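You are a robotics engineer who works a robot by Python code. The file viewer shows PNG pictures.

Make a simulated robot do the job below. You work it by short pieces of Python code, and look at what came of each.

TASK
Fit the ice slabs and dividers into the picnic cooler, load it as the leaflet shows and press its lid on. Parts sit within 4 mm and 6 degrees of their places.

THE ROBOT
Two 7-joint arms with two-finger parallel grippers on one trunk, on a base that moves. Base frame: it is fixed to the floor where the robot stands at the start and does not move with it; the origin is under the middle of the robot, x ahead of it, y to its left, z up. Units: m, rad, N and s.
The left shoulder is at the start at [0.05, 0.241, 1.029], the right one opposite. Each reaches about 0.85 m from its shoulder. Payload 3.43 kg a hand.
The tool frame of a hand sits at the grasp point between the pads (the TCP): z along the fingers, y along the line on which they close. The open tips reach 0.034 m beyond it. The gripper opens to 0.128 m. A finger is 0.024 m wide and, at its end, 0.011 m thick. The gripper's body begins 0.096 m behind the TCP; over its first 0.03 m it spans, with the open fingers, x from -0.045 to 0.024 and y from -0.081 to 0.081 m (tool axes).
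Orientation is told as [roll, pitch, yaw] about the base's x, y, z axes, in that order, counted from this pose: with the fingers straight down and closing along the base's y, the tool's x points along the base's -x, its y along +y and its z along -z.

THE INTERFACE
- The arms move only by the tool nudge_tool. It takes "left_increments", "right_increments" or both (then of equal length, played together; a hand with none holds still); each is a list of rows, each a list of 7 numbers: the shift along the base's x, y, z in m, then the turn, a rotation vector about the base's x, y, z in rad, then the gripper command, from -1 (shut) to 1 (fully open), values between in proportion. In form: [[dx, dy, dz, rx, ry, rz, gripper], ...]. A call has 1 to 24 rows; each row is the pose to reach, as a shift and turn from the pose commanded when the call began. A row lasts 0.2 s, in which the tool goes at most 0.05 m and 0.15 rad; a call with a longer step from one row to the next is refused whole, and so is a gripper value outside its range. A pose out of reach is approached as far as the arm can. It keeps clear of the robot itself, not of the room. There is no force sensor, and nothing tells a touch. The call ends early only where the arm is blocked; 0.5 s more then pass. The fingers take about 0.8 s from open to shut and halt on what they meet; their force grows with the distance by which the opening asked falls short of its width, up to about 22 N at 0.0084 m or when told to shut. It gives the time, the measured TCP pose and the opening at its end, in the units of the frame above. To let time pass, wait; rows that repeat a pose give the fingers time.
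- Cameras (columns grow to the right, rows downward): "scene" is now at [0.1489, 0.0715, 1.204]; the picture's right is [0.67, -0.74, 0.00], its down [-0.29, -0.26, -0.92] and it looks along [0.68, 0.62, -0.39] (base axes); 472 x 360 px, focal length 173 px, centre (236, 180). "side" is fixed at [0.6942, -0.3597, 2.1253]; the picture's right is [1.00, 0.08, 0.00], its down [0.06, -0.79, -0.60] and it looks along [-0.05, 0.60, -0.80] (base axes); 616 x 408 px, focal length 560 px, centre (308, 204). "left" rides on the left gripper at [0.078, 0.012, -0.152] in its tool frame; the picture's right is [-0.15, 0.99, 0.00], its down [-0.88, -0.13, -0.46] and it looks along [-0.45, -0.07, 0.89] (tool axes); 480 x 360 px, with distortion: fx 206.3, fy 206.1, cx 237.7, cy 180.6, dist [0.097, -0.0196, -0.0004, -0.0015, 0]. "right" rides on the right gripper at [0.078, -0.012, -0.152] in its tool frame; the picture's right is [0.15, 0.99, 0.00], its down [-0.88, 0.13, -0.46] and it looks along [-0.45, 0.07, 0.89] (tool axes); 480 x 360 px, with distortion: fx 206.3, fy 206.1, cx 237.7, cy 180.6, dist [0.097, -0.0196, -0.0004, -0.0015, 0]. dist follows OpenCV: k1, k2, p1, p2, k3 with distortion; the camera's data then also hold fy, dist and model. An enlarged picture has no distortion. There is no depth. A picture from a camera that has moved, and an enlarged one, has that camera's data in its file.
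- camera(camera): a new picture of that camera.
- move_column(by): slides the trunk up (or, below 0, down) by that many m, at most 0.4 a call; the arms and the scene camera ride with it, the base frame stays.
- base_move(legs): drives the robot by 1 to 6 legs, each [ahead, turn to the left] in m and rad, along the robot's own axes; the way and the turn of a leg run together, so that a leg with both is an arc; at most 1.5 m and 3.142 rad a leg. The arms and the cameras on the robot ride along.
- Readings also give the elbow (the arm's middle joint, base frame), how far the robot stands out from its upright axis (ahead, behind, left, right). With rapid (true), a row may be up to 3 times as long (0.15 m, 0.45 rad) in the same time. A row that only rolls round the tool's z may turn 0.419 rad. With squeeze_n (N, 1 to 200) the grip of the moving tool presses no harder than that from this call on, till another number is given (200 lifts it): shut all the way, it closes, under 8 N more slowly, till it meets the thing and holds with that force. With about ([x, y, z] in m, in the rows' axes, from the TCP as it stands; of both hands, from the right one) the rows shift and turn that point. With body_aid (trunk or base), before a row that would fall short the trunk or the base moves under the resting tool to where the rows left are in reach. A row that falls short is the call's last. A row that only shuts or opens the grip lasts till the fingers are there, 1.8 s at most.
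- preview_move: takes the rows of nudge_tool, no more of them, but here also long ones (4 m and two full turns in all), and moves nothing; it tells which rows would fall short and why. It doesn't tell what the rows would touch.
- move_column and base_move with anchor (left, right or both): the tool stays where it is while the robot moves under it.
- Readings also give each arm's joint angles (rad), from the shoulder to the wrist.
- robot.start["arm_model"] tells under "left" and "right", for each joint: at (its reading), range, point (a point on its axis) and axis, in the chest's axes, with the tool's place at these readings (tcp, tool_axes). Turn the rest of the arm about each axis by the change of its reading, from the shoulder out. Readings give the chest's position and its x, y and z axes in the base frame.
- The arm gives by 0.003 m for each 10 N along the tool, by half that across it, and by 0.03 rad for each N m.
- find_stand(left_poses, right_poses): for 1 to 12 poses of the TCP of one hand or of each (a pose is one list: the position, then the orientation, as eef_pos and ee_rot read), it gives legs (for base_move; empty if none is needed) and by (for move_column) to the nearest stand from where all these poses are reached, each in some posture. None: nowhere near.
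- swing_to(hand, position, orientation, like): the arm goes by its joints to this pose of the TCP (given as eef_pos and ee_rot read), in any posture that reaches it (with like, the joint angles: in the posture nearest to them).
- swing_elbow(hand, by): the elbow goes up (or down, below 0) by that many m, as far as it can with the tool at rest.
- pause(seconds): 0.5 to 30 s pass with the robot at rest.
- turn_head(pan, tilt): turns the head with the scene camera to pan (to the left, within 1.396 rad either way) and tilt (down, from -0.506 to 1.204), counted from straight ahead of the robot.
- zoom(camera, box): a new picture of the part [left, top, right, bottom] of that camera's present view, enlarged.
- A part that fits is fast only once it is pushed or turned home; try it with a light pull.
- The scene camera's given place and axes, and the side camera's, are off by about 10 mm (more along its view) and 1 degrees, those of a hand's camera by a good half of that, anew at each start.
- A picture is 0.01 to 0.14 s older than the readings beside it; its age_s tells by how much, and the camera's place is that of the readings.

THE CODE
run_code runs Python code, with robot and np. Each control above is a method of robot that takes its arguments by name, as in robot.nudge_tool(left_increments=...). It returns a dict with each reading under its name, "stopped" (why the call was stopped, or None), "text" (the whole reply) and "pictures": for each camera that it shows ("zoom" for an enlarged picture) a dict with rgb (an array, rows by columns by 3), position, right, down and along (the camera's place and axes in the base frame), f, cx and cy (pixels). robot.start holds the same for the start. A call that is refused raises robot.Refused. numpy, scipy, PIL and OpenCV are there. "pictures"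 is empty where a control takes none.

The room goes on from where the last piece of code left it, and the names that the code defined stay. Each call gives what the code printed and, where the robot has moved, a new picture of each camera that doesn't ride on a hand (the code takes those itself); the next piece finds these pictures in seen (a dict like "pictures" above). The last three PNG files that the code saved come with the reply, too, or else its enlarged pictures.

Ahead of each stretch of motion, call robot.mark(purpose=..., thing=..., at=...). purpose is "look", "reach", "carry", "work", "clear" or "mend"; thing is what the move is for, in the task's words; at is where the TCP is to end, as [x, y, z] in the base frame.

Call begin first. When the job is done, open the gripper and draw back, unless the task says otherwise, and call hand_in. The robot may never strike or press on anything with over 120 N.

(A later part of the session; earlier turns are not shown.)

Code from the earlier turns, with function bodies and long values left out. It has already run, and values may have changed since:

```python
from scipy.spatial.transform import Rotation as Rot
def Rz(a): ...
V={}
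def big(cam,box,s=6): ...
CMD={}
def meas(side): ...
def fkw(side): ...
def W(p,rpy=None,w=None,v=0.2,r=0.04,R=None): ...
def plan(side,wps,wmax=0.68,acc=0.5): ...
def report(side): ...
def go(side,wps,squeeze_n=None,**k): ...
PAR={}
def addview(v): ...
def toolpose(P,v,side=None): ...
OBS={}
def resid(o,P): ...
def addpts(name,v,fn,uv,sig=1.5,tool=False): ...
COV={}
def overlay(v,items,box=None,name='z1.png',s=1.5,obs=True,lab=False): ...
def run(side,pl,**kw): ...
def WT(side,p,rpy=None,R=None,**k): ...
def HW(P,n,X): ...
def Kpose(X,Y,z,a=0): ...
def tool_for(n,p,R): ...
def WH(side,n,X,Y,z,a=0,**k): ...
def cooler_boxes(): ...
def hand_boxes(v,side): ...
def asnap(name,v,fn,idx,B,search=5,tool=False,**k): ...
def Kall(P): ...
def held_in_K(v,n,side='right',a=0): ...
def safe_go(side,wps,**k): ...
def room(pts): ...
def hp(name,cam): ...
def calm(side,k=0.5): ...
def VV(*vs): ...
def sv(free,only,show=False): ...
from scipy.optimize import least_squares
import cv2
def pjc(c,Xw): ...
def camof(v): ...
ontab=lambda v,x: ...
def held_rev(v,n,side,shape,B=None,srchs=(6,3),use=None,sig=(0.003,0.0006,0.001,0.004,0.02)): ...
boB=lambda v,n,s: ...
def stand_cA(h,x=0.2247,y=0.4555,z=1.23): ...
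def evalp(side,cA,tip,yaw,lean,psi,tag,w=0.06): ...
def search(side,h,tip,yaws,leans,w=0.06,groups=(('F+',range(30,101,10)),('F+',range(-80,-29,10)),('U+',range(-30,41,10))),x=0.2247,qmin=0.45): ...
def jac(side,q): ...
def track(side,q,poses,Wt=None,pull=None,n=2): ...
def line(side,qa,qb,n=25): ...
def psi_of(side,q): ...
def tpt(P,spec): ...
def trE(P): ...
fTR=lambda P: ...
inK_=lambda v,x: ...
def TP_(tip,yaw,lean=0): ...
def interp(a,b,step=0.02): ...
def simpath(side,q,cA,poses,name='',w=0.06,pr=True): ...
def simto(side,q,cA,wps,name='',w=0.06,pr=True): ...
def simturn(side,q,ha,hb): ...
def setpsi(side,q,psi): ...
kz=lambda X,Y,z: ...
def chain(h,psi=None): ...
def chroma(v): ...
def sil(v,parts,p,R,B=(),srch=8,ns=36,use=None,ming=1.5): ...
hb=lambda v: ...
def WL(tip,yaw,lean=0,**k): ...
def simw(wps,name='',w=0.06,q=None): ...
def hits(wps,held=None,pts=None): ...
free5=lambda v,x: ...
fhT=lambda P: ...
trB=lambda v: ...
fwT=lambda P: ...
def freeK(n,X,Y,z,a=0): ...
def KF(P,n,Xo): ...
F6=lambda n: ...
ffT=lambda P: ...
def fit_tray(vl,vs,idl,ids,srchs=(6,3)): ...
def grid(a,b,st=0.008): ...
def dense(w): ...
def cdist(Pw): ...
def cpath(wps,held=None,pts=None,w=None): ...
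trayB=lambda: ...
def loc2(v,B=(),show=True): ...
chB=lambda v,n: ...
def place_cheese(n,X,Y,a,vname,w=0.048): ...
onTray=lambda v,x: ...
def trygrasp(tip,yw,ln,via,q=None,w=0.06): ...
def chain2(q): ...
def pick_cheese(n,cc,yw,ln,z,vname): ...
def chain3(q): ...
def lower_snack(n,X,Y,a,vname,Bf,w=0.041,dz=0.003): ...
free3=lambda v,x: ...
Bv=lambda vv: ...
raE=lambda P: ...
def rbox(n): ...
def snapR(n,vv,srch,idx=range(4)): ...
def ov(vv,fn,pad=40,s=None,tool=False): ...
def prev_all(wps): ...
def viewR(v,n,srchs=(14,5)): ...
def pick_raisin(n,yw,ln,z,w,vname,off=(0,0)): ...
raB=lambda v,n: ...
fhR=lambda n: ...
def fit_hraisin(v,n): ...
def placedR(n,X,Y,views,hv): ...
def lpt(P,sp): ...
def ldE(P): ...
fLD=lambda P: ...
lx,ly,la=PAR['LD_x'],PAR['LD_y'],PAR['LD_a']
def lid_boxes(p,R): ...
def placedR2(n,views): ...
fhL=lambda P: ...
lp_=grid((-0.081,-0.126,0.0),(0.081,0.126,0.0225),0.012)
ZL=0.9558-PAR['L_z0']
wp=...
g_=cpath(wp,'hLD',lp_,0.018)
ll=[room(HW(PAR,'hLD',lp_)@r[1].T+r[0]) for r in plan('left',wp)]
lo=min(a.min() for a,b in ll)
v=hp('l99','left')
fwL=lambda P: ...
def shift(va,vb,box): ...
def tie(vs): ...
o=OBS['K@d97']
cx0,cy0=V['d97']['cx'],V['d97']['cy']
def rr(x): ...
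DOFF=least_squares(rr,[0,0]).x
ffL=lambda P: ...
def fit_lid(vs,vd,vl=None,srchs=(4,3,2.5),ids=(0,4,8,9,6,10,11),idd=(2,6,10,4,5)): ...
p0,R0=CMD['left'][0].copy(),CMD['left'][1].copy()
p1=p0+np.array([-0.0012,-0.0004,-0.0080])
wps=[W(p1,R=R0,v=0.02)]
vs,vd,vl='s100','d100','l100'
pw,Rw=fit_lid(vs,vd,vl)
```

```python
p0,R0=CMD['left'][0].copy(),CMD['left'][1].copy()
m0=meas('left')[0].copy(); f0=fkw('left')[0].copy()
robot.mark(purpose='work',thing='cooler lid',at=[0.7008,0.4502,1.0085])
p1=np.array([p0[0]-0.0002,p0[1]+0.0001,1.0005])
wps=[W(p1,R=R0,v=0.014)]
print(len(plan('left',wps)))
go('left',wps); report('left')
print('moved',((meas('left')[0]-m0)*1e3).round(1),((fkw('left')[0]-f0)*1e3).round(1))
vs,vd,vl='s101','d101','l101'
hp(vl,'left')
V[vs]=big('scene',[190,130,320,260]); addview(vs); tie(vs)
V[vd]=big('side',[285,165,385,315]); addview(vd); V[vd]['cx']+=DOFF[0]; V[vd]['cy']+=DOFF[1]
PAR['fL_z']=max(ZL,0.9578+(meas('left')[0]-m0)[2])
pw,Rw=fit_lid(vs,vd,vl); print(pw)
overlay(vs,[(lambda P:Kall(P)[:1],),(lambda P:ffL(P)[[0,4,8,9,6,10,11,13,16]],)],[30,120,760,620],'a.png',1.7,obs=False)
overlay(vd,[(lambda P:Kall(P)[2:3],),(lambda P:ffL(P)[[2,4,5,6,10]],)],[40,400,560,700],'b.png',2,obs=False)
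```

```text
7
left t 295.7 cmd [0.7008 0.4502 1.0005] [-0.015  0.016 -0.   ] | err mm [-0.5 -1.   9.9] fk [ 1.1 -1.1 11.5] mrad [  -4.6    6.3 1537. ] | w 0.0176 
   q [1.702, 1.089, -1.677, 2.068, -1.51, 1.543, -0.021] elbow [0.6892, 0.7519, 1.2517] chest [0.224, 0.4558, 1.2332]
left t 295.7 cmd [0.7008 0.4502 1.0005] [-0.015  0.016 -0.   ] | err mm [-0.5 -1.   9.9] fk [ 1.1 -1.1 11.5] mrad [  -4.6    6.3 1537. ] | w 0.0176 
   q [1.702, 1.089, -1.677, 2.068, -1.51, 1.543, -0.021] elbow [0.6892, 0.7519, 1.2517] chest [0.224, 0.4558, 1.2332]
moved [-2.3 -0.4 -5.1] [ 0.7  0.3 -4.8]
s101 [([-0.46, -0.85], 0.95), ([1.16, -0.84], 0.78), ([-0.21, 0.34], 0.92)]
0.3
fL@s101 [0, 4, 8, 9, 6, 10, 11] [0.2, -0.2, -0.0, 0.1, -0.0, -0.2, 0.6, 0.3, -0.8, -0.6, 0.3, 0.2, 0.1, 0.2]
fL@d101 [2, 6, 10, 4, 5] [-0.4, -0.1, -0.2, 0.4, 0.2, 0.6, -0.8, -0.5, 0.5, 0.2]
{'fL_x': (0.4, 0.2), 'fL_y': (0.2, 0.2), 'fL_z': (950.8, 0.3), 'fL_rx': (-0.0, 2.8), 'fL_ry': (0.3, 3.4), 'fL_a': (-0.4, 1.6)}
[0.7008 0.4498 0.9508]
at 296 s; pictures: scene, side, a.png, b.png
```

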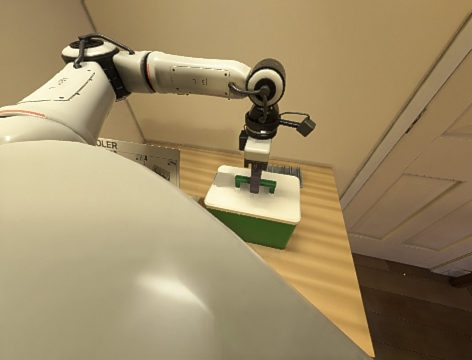

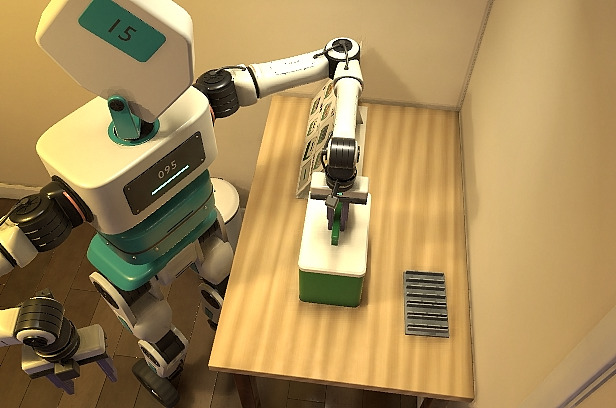

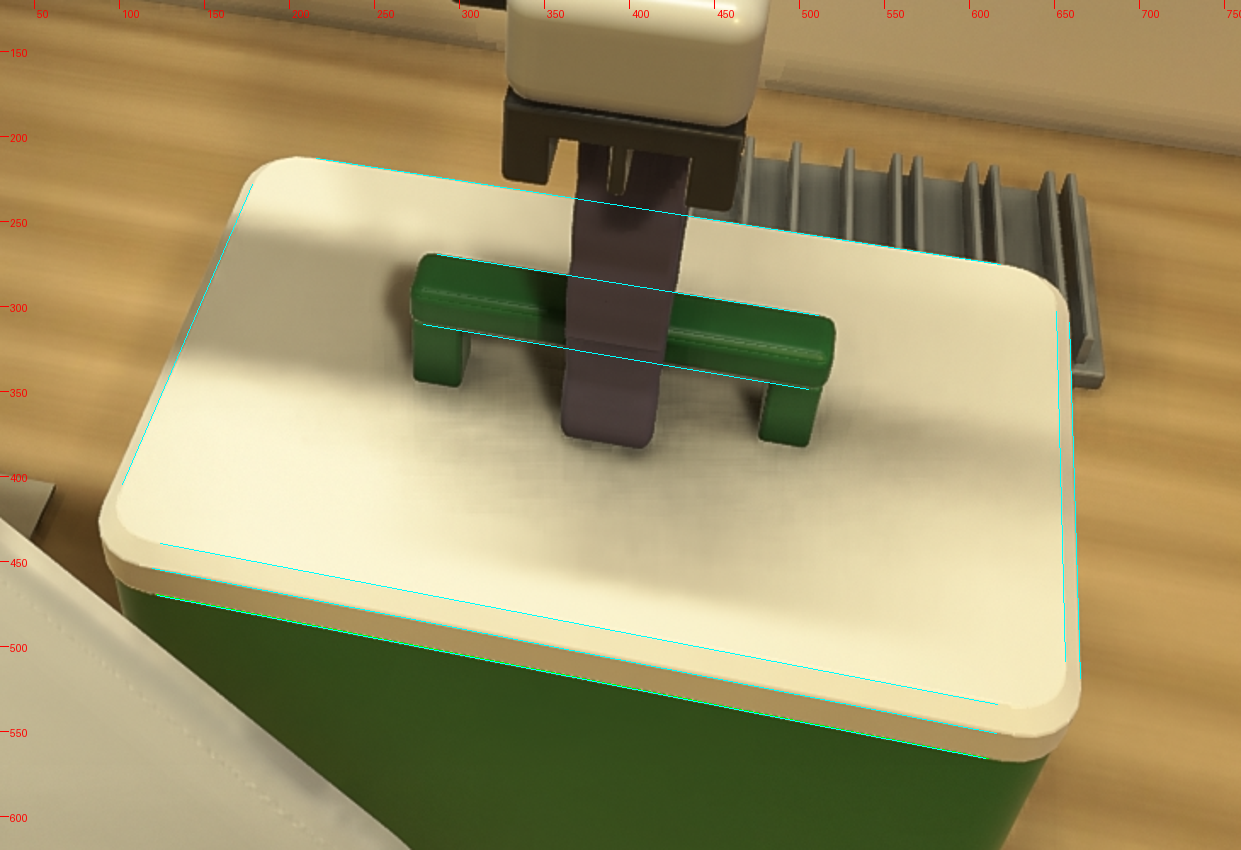

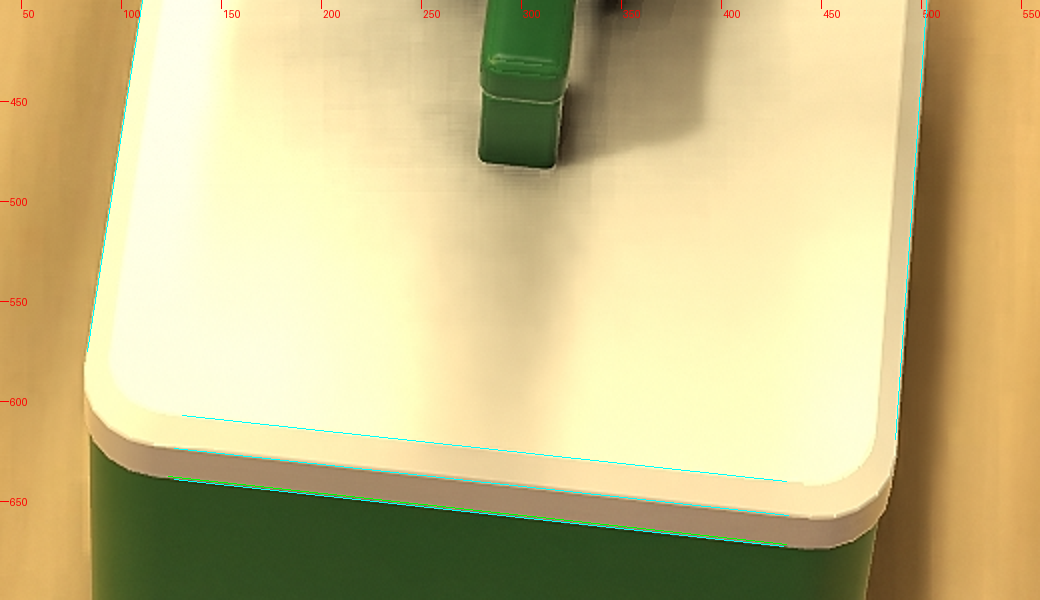

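```python
from PIL import Image
def cr(v,box,s):
    im=Image.fromarray(V[v]['rgb']).crop(box); return im.resize((int(im.width*s),int(im.height*s)),Image.LANCZOS)
ims=[cr('s100',(560,490,700,600),5),cr('s101',(560,490,700,600),5)]
ims2=[cr('d100',(400,590,520,700),5),cr('d101',(400,590,520,700),5)]
W_=Image.new('RGB',(1400,1100))
W_.paste(ims[0],(0,0));W_.paste(ims[1],(700,0));W_.paste(ims2[0],(0,550));W_.paste(ims2[1],(700,550));W_.save('a.png')
a=Image.fromarray(V['l100']['rgb']);b=Image.fromarray(V['l101']['rgb']);print(a.size)
W_=Image.new('RGB',(a.width*2,a.height));W_.paste(a,(0,0));W_.paste(b,(a.width,0));W_=W_.resize((1600,int(1600*W_.height/W_.width)));W_.save('b.png')
```

```text
(2703, 2051)
at 296 s; pictures: a.png, b.png
```

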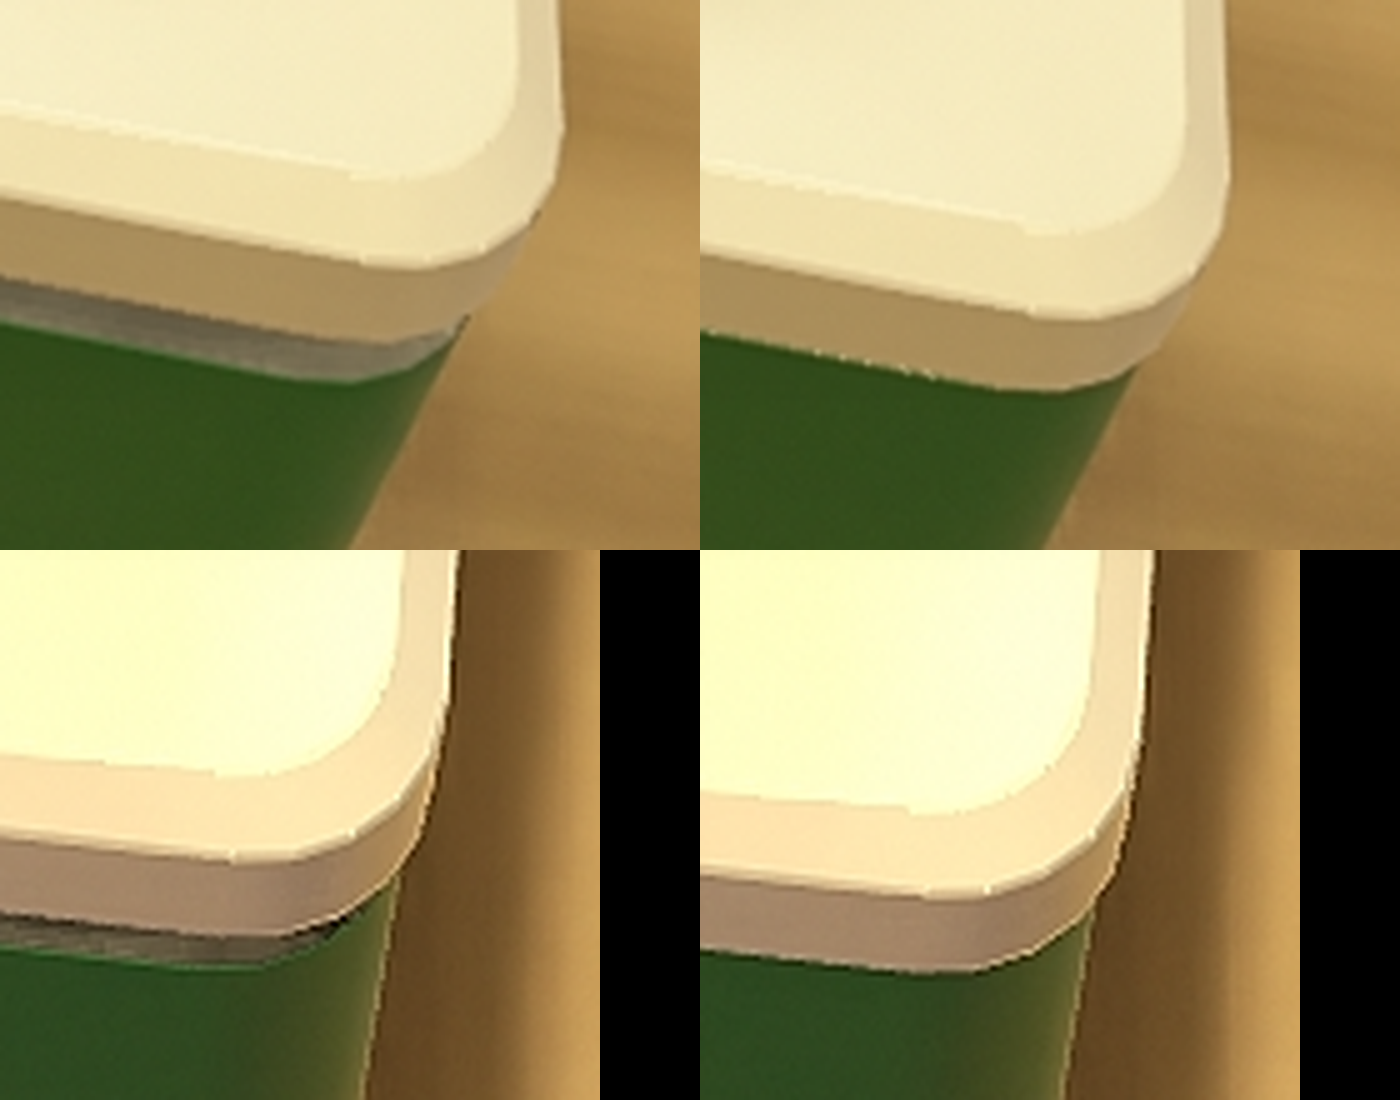

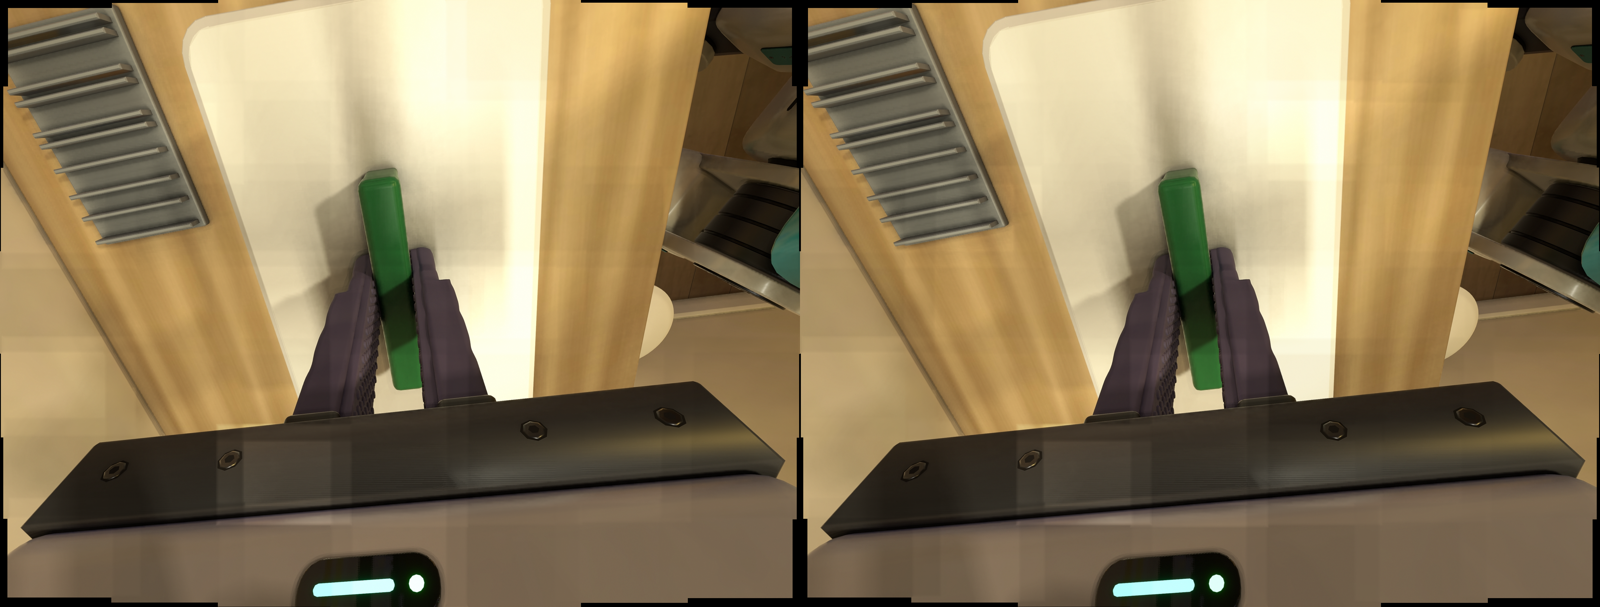

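```python
p0,R0=CMD['left'][0].copy(),CMD['left'][1].copy()
m1=meas('left')[0].copy(); f1=fkw('left')[0].copy()
robot.mark(purpose='work',thing='cooler lid',at=[0.7008,0.4502,1.0132])
wps=[W([p0[0],p0[1],1.0132],R=R0,v=0.02)]
print(len(plan('left',wps)))
go('left',wps); report('left')
print('moved',((meas('left')[0]-m1)*1e3).round(1),((fkw('left')[0]-f1)*1e3).round(1))
vs,vd,vl='s102','d102','l102'
hp(vl,'left')
V[vs]=big('scene',[190,130,320,260]); addview(vs); tie(vs)
V[vd]=big('side',[285,165,385,315]); addview(vd); V[vd]['cx']+=DOFF[0]; V[vd]['cy']+=DOFF[1]
PAR['fL_z']=0.9515
pw,Rw=fit_lid(vs,vd,vl); print(pw)
ims=[cr('s101',(560,490,700,600),5),cr('s102',(560,490,700,600),5)]
ims2=[cr('d101',(400,590,520,700),5),cr('d102',(400,590,520,700),5)]
W_=Image.new('RGB',(1400,1100))
W_.paste(ims[0],(0,0));W_.paste(ims[1],(700,0));W_.paste(ims2[0],(0,550));W_.paste(ims2[1],(700,550));W_.save('a.png')
for b in ([420,600,510,670],[70,580,150,650],[270,420,340,490]): print('side shift',shift('d101','d102',b))
```

```text
4
left t 296.9 cmd [0.7008 0.4502 1.0132] [-0.015  0.016 -0.   ] | err mm [-0.4 -2.7  0.1] fk [-0.8 -0.9 -0.9] mrad [   1.    11.7 1538. ] | w 0.0176 
   q [1.705, 1.089, -1.67, 2.07, -1.497, 1.552, -0.016] elbow [0.6882, 0.7506, 1.2522] chest [0.225, 0.4556, 1.2312]
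left t 296.9 cmd [0.7008 0.4502 1.0132] [-0.015  0.016 -0.   ] | err mm [-0.4 -2.7  0.1] fk [-0.8 -0.9 -0.9] mrad [   1.    11.7 1538. ] | w 0.0176 
   q [1.705, 1.089, -1.67, 2.07, -1.497, 1.552, -0.016] elbow [0.6882, 0.7506, 1.2522] chest [0.225, 0.4556, 1.2312]
moved [ 0.1 -1.7  2.9] [-1.8  0.1  0.3]
s102 [([0.24, -0.07], 0.98), ([1.68, -0.18], 0.63), ([0.06, -0.2], 0.98)]
0.18
fL@s102 [0, 4, 8, 9, 6, 10, 11] [-1.0, -0.5, 0.5, -0.4, 0.5, -0.5, 0.9, 0.4, -0.4, -0.5, 0.5, 0.3, -1.1, -0.5]
fL@d102 [2, 6, 10, 4, 5] [-0.5, 0.5, -0.4, 0.9, 0.0, 0.9, -0.7, -0.1, 0.7, 0.4]
{'fL_x': (-0.9, 0.2), 'fL_y': (0.1, 0.2), 'fL_z': (953.8, 0.3), 'fL_rx': (4.4, 2.9), 'fL_ry': (2.1, 3.5), 'fL_a': (1.7, 1.6)}
[0.6995 0.4497 0.9538]
side shift (array([-2.001 , -2.6784]), 0.96)
side shift (array([-2.5526, -3.1092]), 0.79)
side shift (array([-2.1047, -3.0011]), 0.94)
at 297 s; pictures: scene, side, a.png
```

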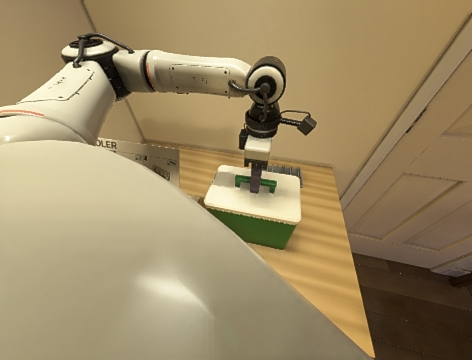

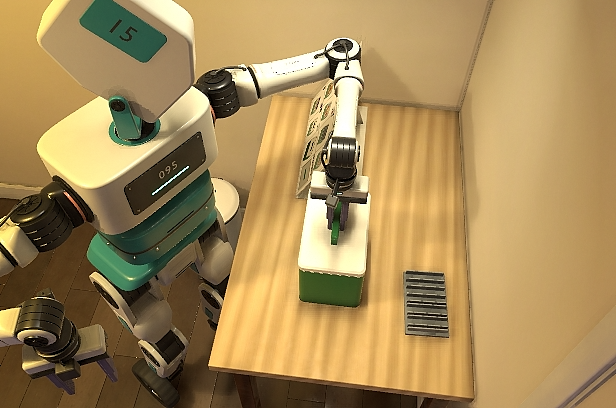

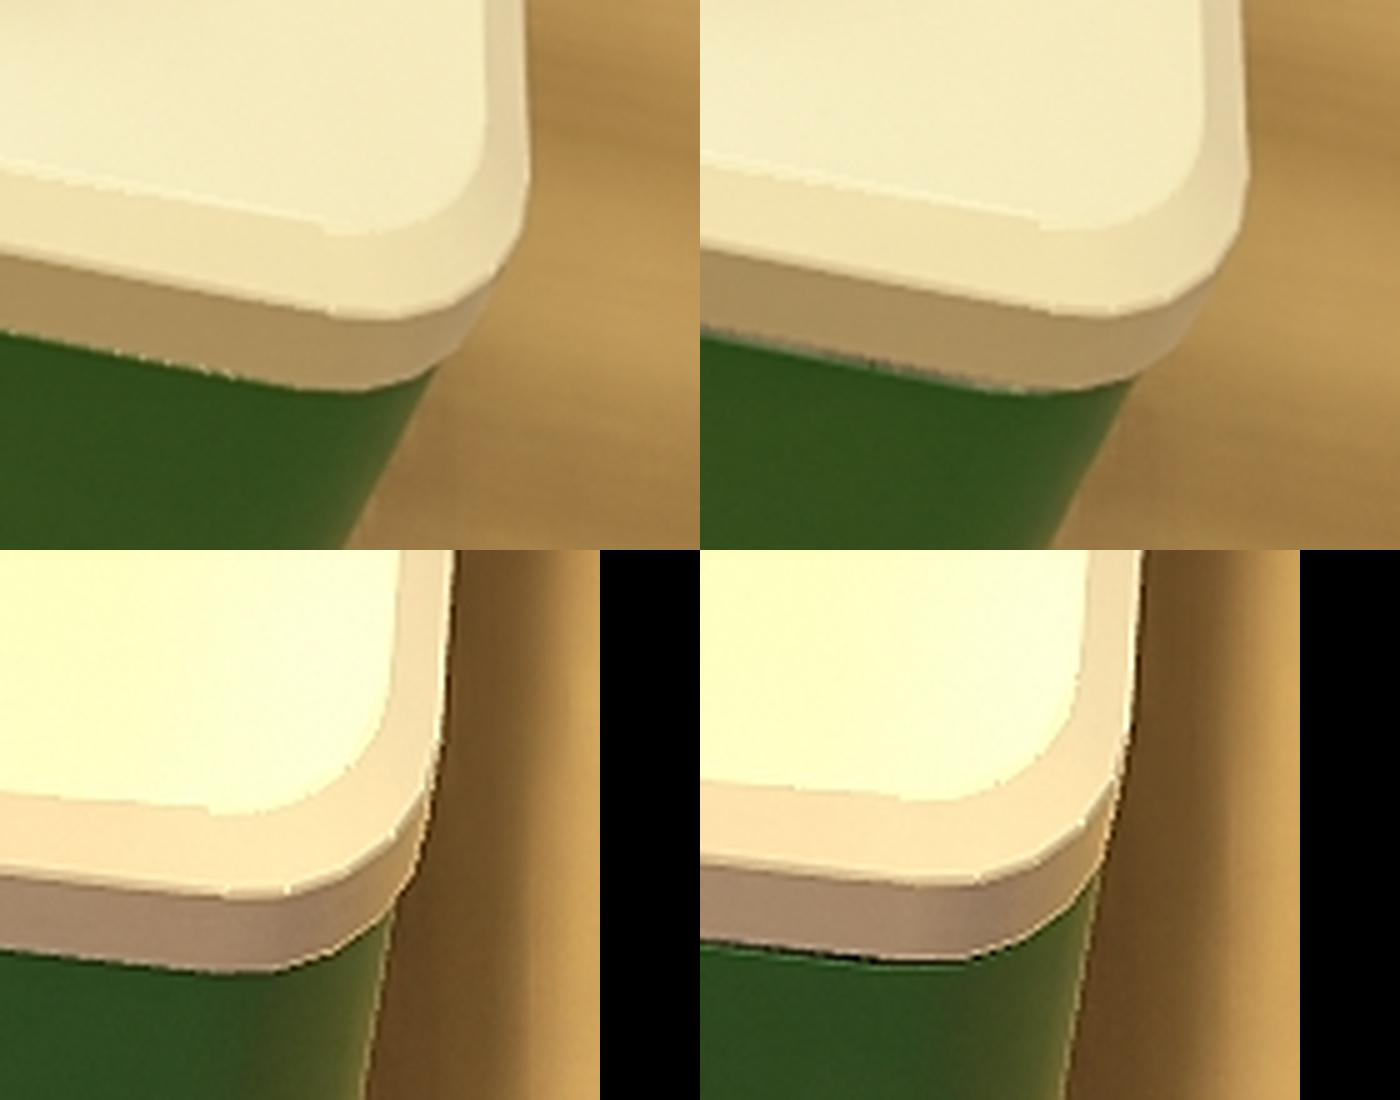

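```python
ks=[k for k in PAR if not any(k.startswith(p) for p in ('l','r','s','d','v')) or k.startswith(('ld','rb','ra'))]
import re
print(len(PAR))
pre={}
for k in PAR: pre.setdefault(re.split('[_@]',k)[0],[]).append(k)
print([ (p,len(v)) for p,v in pre.items() if not re.match(r'^[lrsd]\d+',p)])
```

```text
1185
[('c', 24), ('v', 798), ('p', 87), ('f', 4), ('K', 19), ('S', 6), ('I1', 6), ('I2', 6), ('D', 7), ('O', 6), ('Y1', 6), ('Y2', 6), ('hI2', 6), ('hI1', 6), ('hY1', 6), ('hY2', 6), ('hO', 6), ('J', 3), ('ZT', 1), ('J1', 3), ('J2', 3), ('J3', 3), ('J2b', 3), ('hJ2', 6), ('pJ2', 3), ('hJ1', 6), ('pJ1', 3), ('hJ3', 6), ('pJ3', 3), ('hB2', 6), ('hB1', 6), ('T', 12), ('TR', 3), ('hB3', 6), ('hTR', 6), ('fT', 6), ('hC1', 6), ('hC3', 6), ('hC2', 6), ('R', 3), ('R1', 3), ('R2', 3), ('R3', 3), ('hR3', 6), ('pR3', 6), ('hR2', 6), ('pR2', 6), ('hR1', 6), ('pR1', 6), ('L', 11), ('LD', 3), ('hLD', 6), ('fL', 6)]
at 297 s; pictures: none, as the robot has not moved
```

```python
for a,b in (('l100','l101'),('l101','l102'),('l100','l102')):
    print(a,b,[ (s.round(2).tolist(),q) for s,q in [shift(a,b,bx) for bx in ([1190,560,1380,720],[600,60,800,260],[1380,820,1500,960],[1300,1250,1440,1330])]])
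import glob,os
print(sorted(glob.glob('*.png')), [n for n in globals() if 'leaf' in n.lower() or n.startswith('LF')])
z=robot.zoom(camera='scene',box=[110,135,190,205])['pictures']['zoom']['rgb']; Image.fromarray(z).resize((z.shape[1]*2,z.shape[0]*2),Image.LANCZOS).save('a.png')
th=[]
for n in ['s0_a','l0','s1','l1','s38','l39','l40','s30','s31']:
    im=Image.fromarray(V[n]['rgb']); im.thumbnail((500,380)); th.append(im)
W_=Image.new('RGB',(1500,1140))
for i,im in enumerate(th): W_.paste(im,((i%3)*500,(i//3)*380))
W_.save('b.png')
```

```text
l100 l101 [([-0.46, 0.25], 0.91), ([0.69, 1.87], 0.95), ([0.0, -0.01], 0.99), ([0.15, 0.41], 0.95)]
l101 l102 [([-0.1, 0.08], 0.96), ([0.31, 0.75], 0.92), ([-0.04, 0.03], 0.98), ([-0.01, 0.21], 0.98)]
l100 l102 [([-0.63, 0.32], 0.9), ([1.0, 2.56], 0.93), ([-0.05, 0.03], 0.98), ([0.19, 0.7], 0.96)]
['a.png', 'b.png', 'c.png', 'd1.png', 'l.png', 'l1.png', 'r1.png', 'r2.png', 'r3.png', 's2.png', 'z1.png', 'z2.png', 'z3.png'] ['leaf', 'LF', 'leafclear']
at 297 s; pictures: a.png, b.png
```

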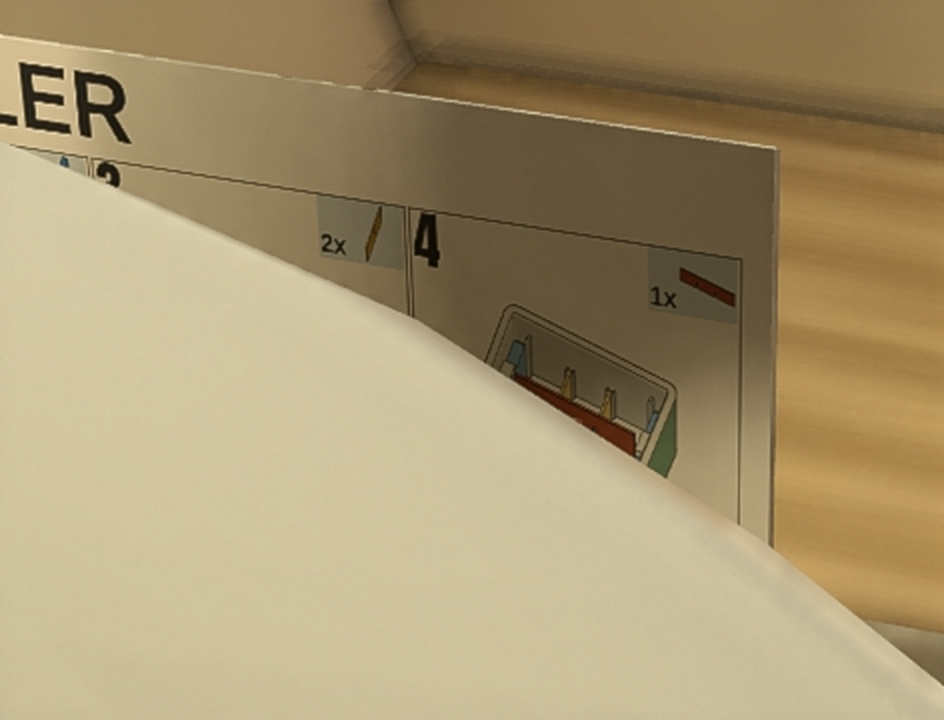

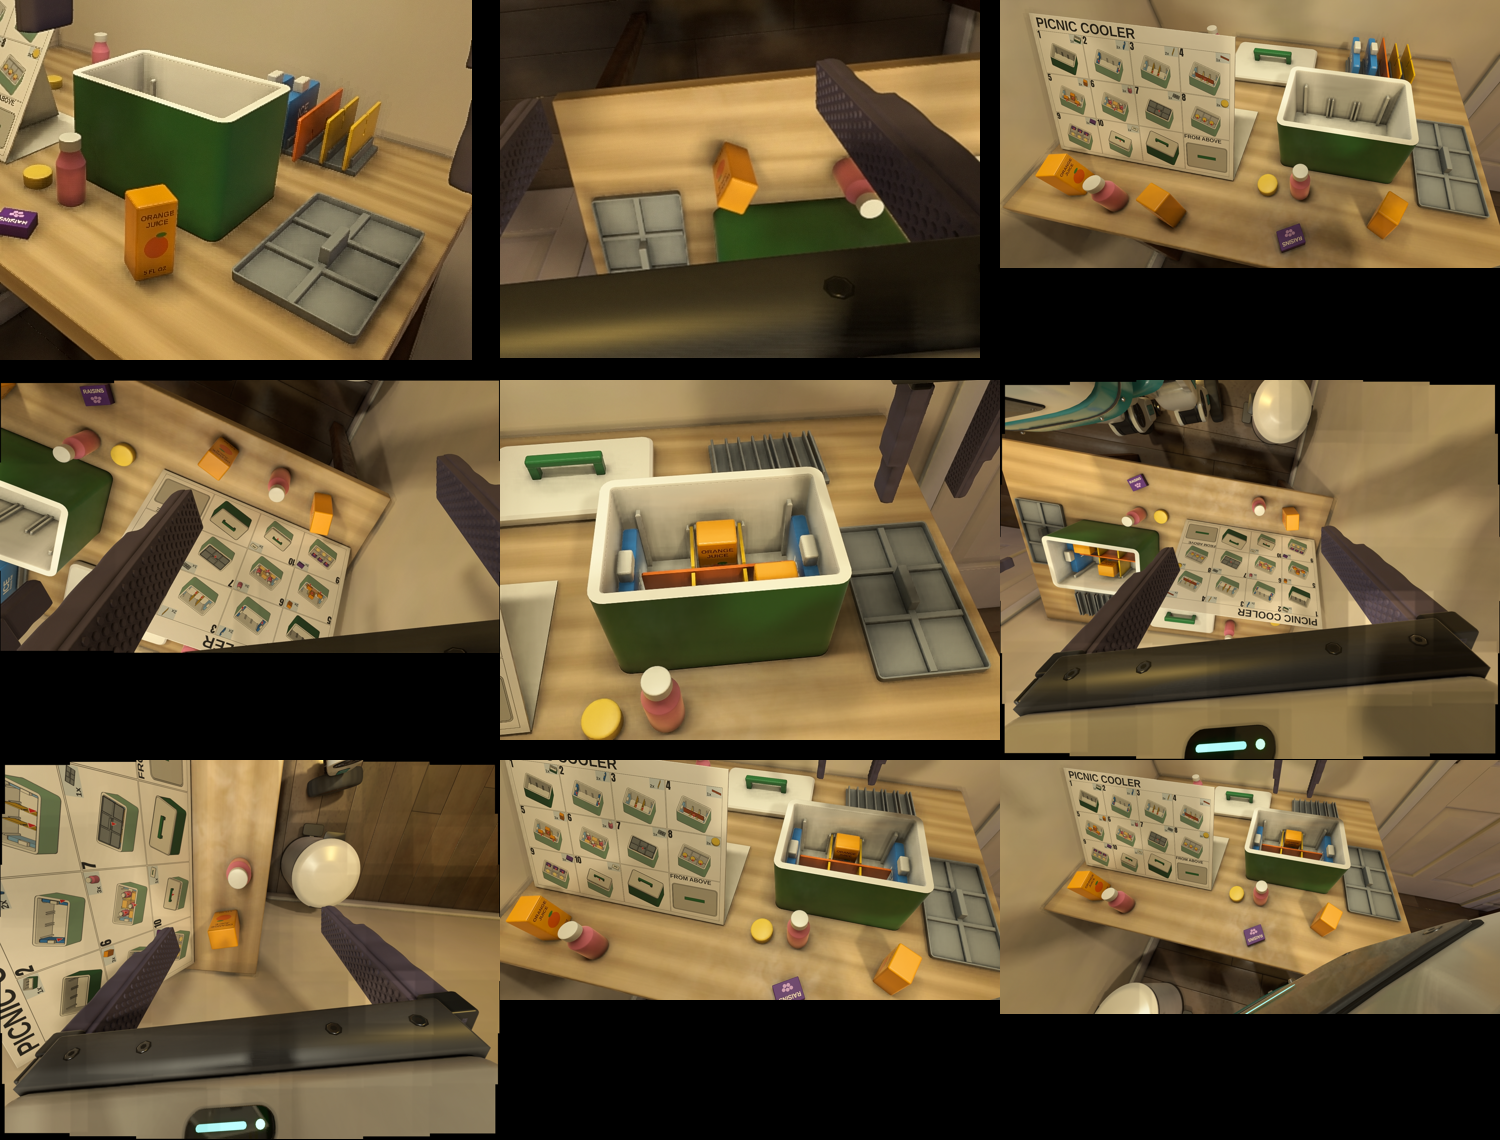

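```python
a=Image.fromarray(V['l40']['rgb']); print(a.size); s=a.width/500
a=a.crop((int(70*s),int(10*s),int(200*s),int(190*s))).rotate(-90,expand=True); a=a.resize((1300,int(1300*a.height/a.width)),Image.LANCZOS); a.save('a.png')
b=Image.fromarray(V['s30']['rgb']); s=b.width/500; print(b.size)
b=b.crop((int(25*s),int(85*s),int(235*s),int(170*s))); b=b.resize((1400,int(1400*b.height/b.width)),Image.LANCZOS); b.save('b.png')
```

```text
(2703, 2051)
(1876, 900)
at 297 s; pictures: a.png, b.png
```

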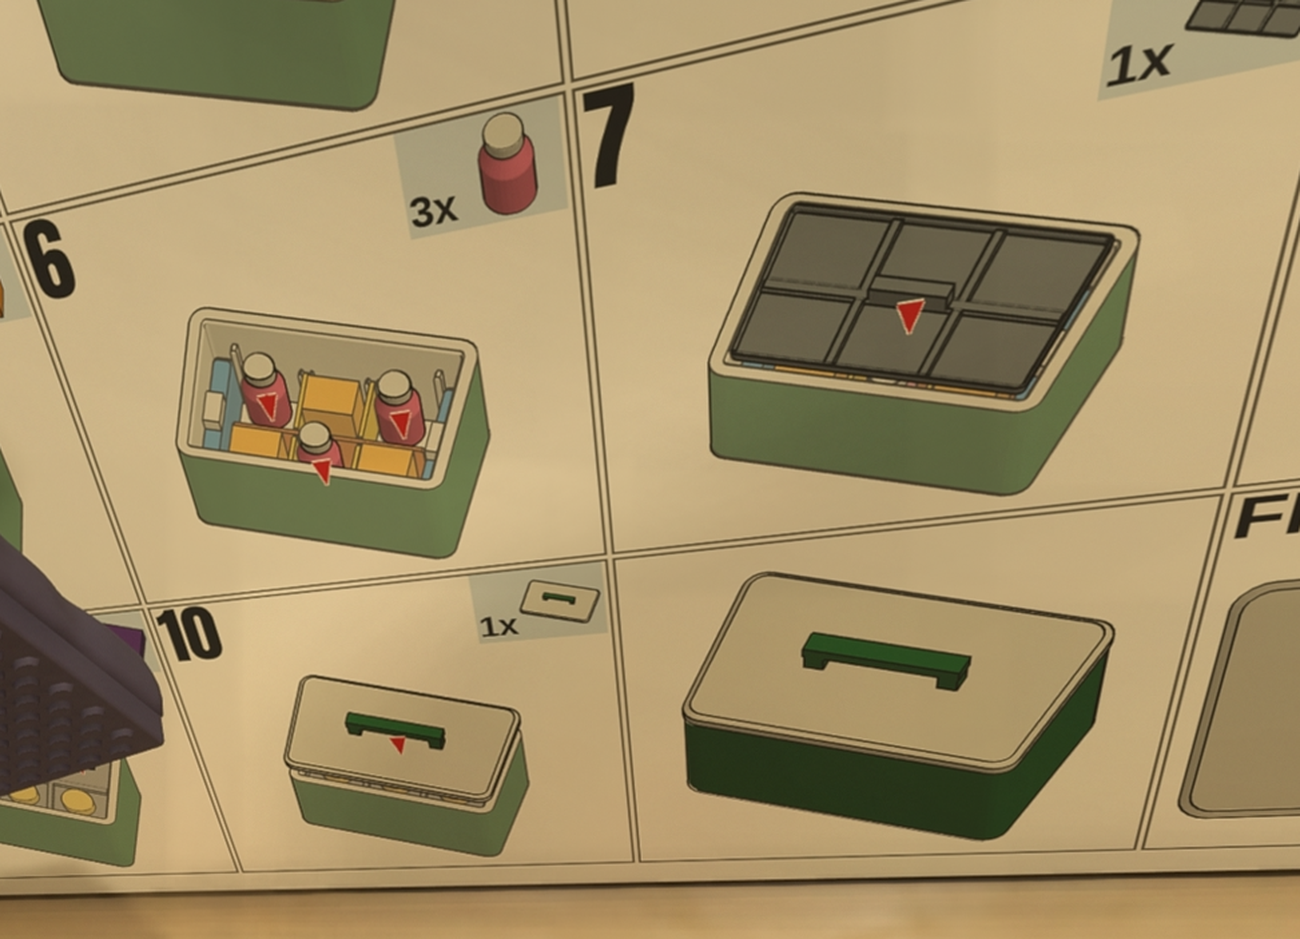

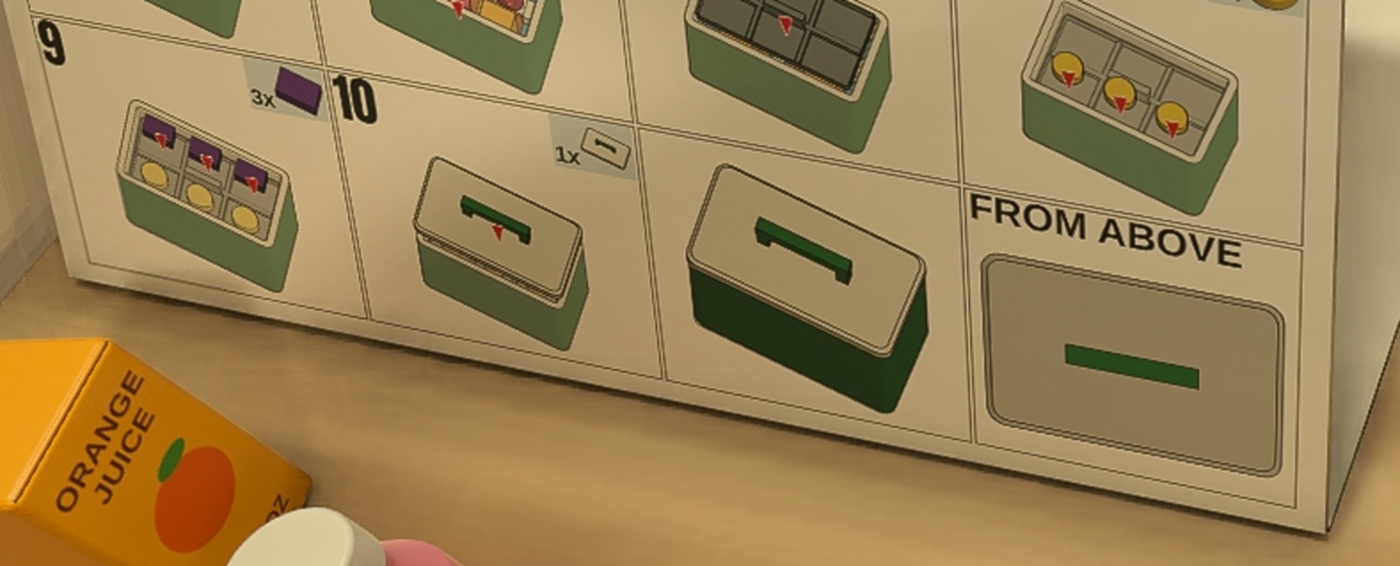

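```python
p0,R0=CMD['left'][0].copy(),CMD['left'][1].copy()
robot.mark(purpose='work',thing='cooler lid',at=[0.7007,0.4502,1.0092])
up=plan('left',[W([0.7007,0.4502,1.037],R=R0,v=0.06)])
sv_=CMD['left']; CMD['left']=[up[-1][0],up[-1][1]]
dn=plan('left',[W([0.7007,0.4502,1.019],R=R0,v=0.05,r=0),W([0.7007,0.4502,1.0092],R=R0,v=0.018)]); CMD['left']=sv_
print([round(r[0][2],4) for r in up+dn])
run('left',up+dn)
def look(n,z):
    vs,vd,vl='s%d'%n,'d%d'%n,'l%d'%n
    hp(vl,'left')
    V[vs]=big('scene',[190,130,320,260]); addview(vs); tie(vs)
    V[vd]=big('side',[285,165,385,315]); addview(vd); V[vd]['cx']+=DOFF[0]; V[vd]['cy']+=DOFF[1]
    PAR['fL_z']=z; PAR['fL_x']=0; PAR['fL_y']=0
    out=fit_lid(vs,vd,vl)
    print('side shift vs first press',[(s.round(2).tolist(),q) for s,q in [shift('d101',vd,b) for b in ([420,600,510,670],[70,580,150,650],[270,420,340,490])]])
    print('cooler foot',[(s.round(2).tolist(),q) for s,q in [shift('d101',vd,b) for b in ([400,790,480,860],[75,760,150,830])]])
    print('in hand',[(s.round(2).tolist(),q) for s,q in [shift('l100',vl,bx) for bx in ([1190,560,1380,720],[600,60,800,260],[1300,1250,1440,1330])]])
    W_=Image.new('RGB',(1400,1100))
    W_.paste(cr('s101',(560,490,700,600),5),(0,0));W_.paste(cr(vs,(560,490,700,600),5),(700,0));W_.paste(cr('d101',(400,590,520,700),5),(0,550));W_.paste(cr(vd,(400,590,520,700),5),(700,550));W_.save('a.png')
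    return out
pw,Rw=look(103,0.951)
```

```text
[np.float64(1.0199), np.float64(1.0303), np.float64(1.037), np.float64(1.0296), np.float64(1.0199), np.float64(1.016), np.float64(1.0125), np.float64(1.0092)]
left t 298.7 cmd [0.7007 0.4502 1.0092] [-0.015  0.016 -0.   ] | err mm [ 0.  -0.8  2.2] fk [-0.1 -0.4  0.6] mrad [  -3.     9.4 1538. ] | w 0.0176 
   q [1.688, 1.091, -1.66, 2.072, -1.511, 1.552, -0.016] elbow [0.6868, 0.7499, 1.2502] chest [0.2246, 0.4556, 1.2314]
s103 [([0.26, -0.12], 0.97), ([2.32, -0.06], 0.77), ([-0.06, 0.0], 0.99)]
0.23
fL@s103 [0, 4, 8, 9, 6, 10, 11] [0.1, -0.4, 0.4, -0.5, 0.2, -0.5, 1.0, 0.5, -0.7, -0.5, 0.3, 0.3, -1.0, -0.3]
fL@d103 [2, 6, 10, 4, 5] [-0.4, 0.7, -0.3, 0.8, 0.1, 0.9, -1.1, -0.1, 0.4, 0.4]
{'fL_x': (0.3, 0.2), 'fL_y': (0.6, 0.2), 'fL_z': (951.3, 0.3), 'fL_rx': (5.0, 2.9), 'fL_ry': (-2.0, 3.5), 'fL_a': (2.8, 1.6)}
side shift vs first press [([0.05, -0.44], 0.95), ([0.14, -0.15], 0.98), ([-0.0, -0.42], 0.91)]
cooler foot [([-0.0, 0.0], 1.0), ([-0.0, -0.0], 1.0)]
in hand [([-0.68, 0.36], 0.92), ([0.39, 2.78], 0.93), ([0.22, 0.69], 0.95)]
at 299 s; pictures: scene, side, a.png
```

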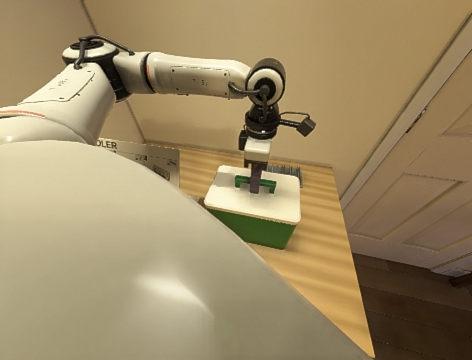

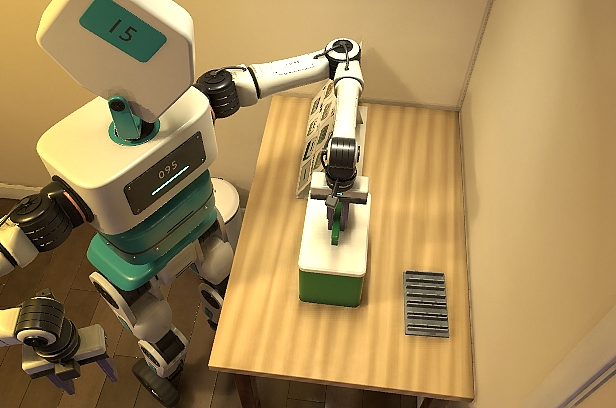

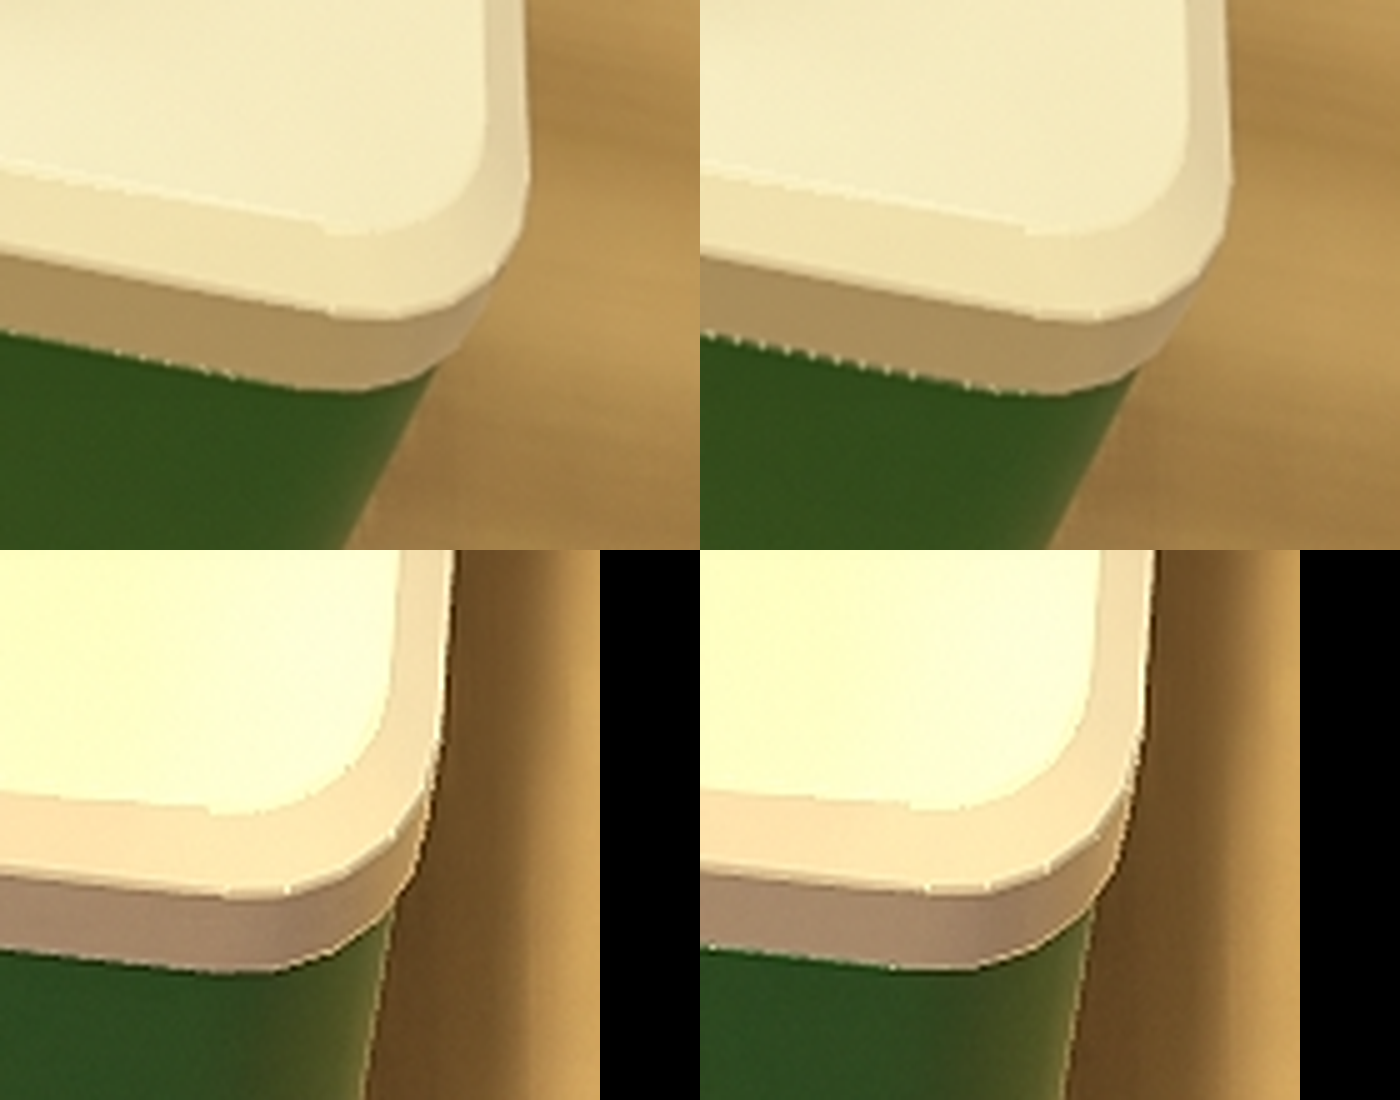

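```python
p0,R0=CMD['left'][0].copy(),CMD['left'][1].copy()
robot.mark(purpose='work',thing='cooler lid',at=[0.7007,0.4501,1.0095])
pl=plan('left',[W([0.7007,0.4501,0.9930],R=R0,v=0.018)]); print([round(r[0][2],4) for r in pl])
run('left',pl+[pl[-1]])
pw,Rw=look(104,0.9508)
```

```text
[np.float64(1.0062), np.float64(1.0028), np.float64(0.9994), np.float64(0.996), np.float64(0.993)]
left t 300.0 cmd [0.7007 0.4501 0.993 ] [-0.015  0.016 -0.   ] | err mm [-1.4 -0.3 15.8] fk [-0.9 -1.2 15. ] mrad [ -10.    10.3 1535. ] | w 0.0176 
   q [1.676, 1.093, -1.658, 2.07, -1.524, 1.541, -0.023] elbow [0.6879, 0.7507, 1.2462] chest [0.2214, 0.4558, 1.2321]
s104 [([1.35, -1.26], 0.88), ([2.82, -0.06], 0.8), ([-0.49, 0.68], 0.85)]
0.55
fL@s104 [0, 4, 8, 9, 6, 10, 11] [0.9, 0.2, 0.4, -0.2, 0.2, -0.4, 1.0, 0.7, -1.3, -0.8, -0.4, 0.0, 0.1, 0.5]
fL@d104 [2, 6, 10, 4, 5] [-0.1, 0.2, 0.0, 0.6, 0.3, 0.6, -1.8, -0.5, -0.3, 0.1]
{'fL_x': (0.2, 0.2), 'fL_y': (0.6, 0.2), 'fL_z': (949.8, 0.3), 'fL_rx': (5.2, 2.9), 'fL_ry': (3.6, 3.6), 'fL_a': (3.8, 1.7)}
side shift vs first press [([-0.81, 1.64], 0.9), ([-0.06, 2.0], 0.98), ([-0.85, 1.63], 0.89)]
cooler foot [([0.02, 0.03], 0.99), ([-0.01, 0.01], 1.0)]
Traceback (most recent call last):
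  File "code180", line 5, in <module>
    pw,Rw=look(104,0.9508)
          ~~~~^^^^^^^^^^^^
  File "code179", line 17, in look
    print('in hand',[(s.round(2).tolist(),q) for s,q in [shift('l100',vl,bx) for bx in ([1190,560,1380,720],[600,60,800,260],[1300,1250,1440,1330])]])
                                                         ~~~~~^^^^^^^^^^^^^^
  File "code169", line 10, in shift
    return np.array([i-8+sub(m[j,i-1],m[j,i],m[j,i+1])+ix-ox,j-8+sub(m[j-1,i],m[j,i],m[j+1,i])+iy-oy]),round(float(m.max()),2)
                                                                                     ~^^^^^^^
IndexError: index 17 is out of bounds for axis 0 with size 17
at 300 s; pictures: scene, side, 4804_zoom.png, 4805_zoom.png, 4806_zoom.png
```

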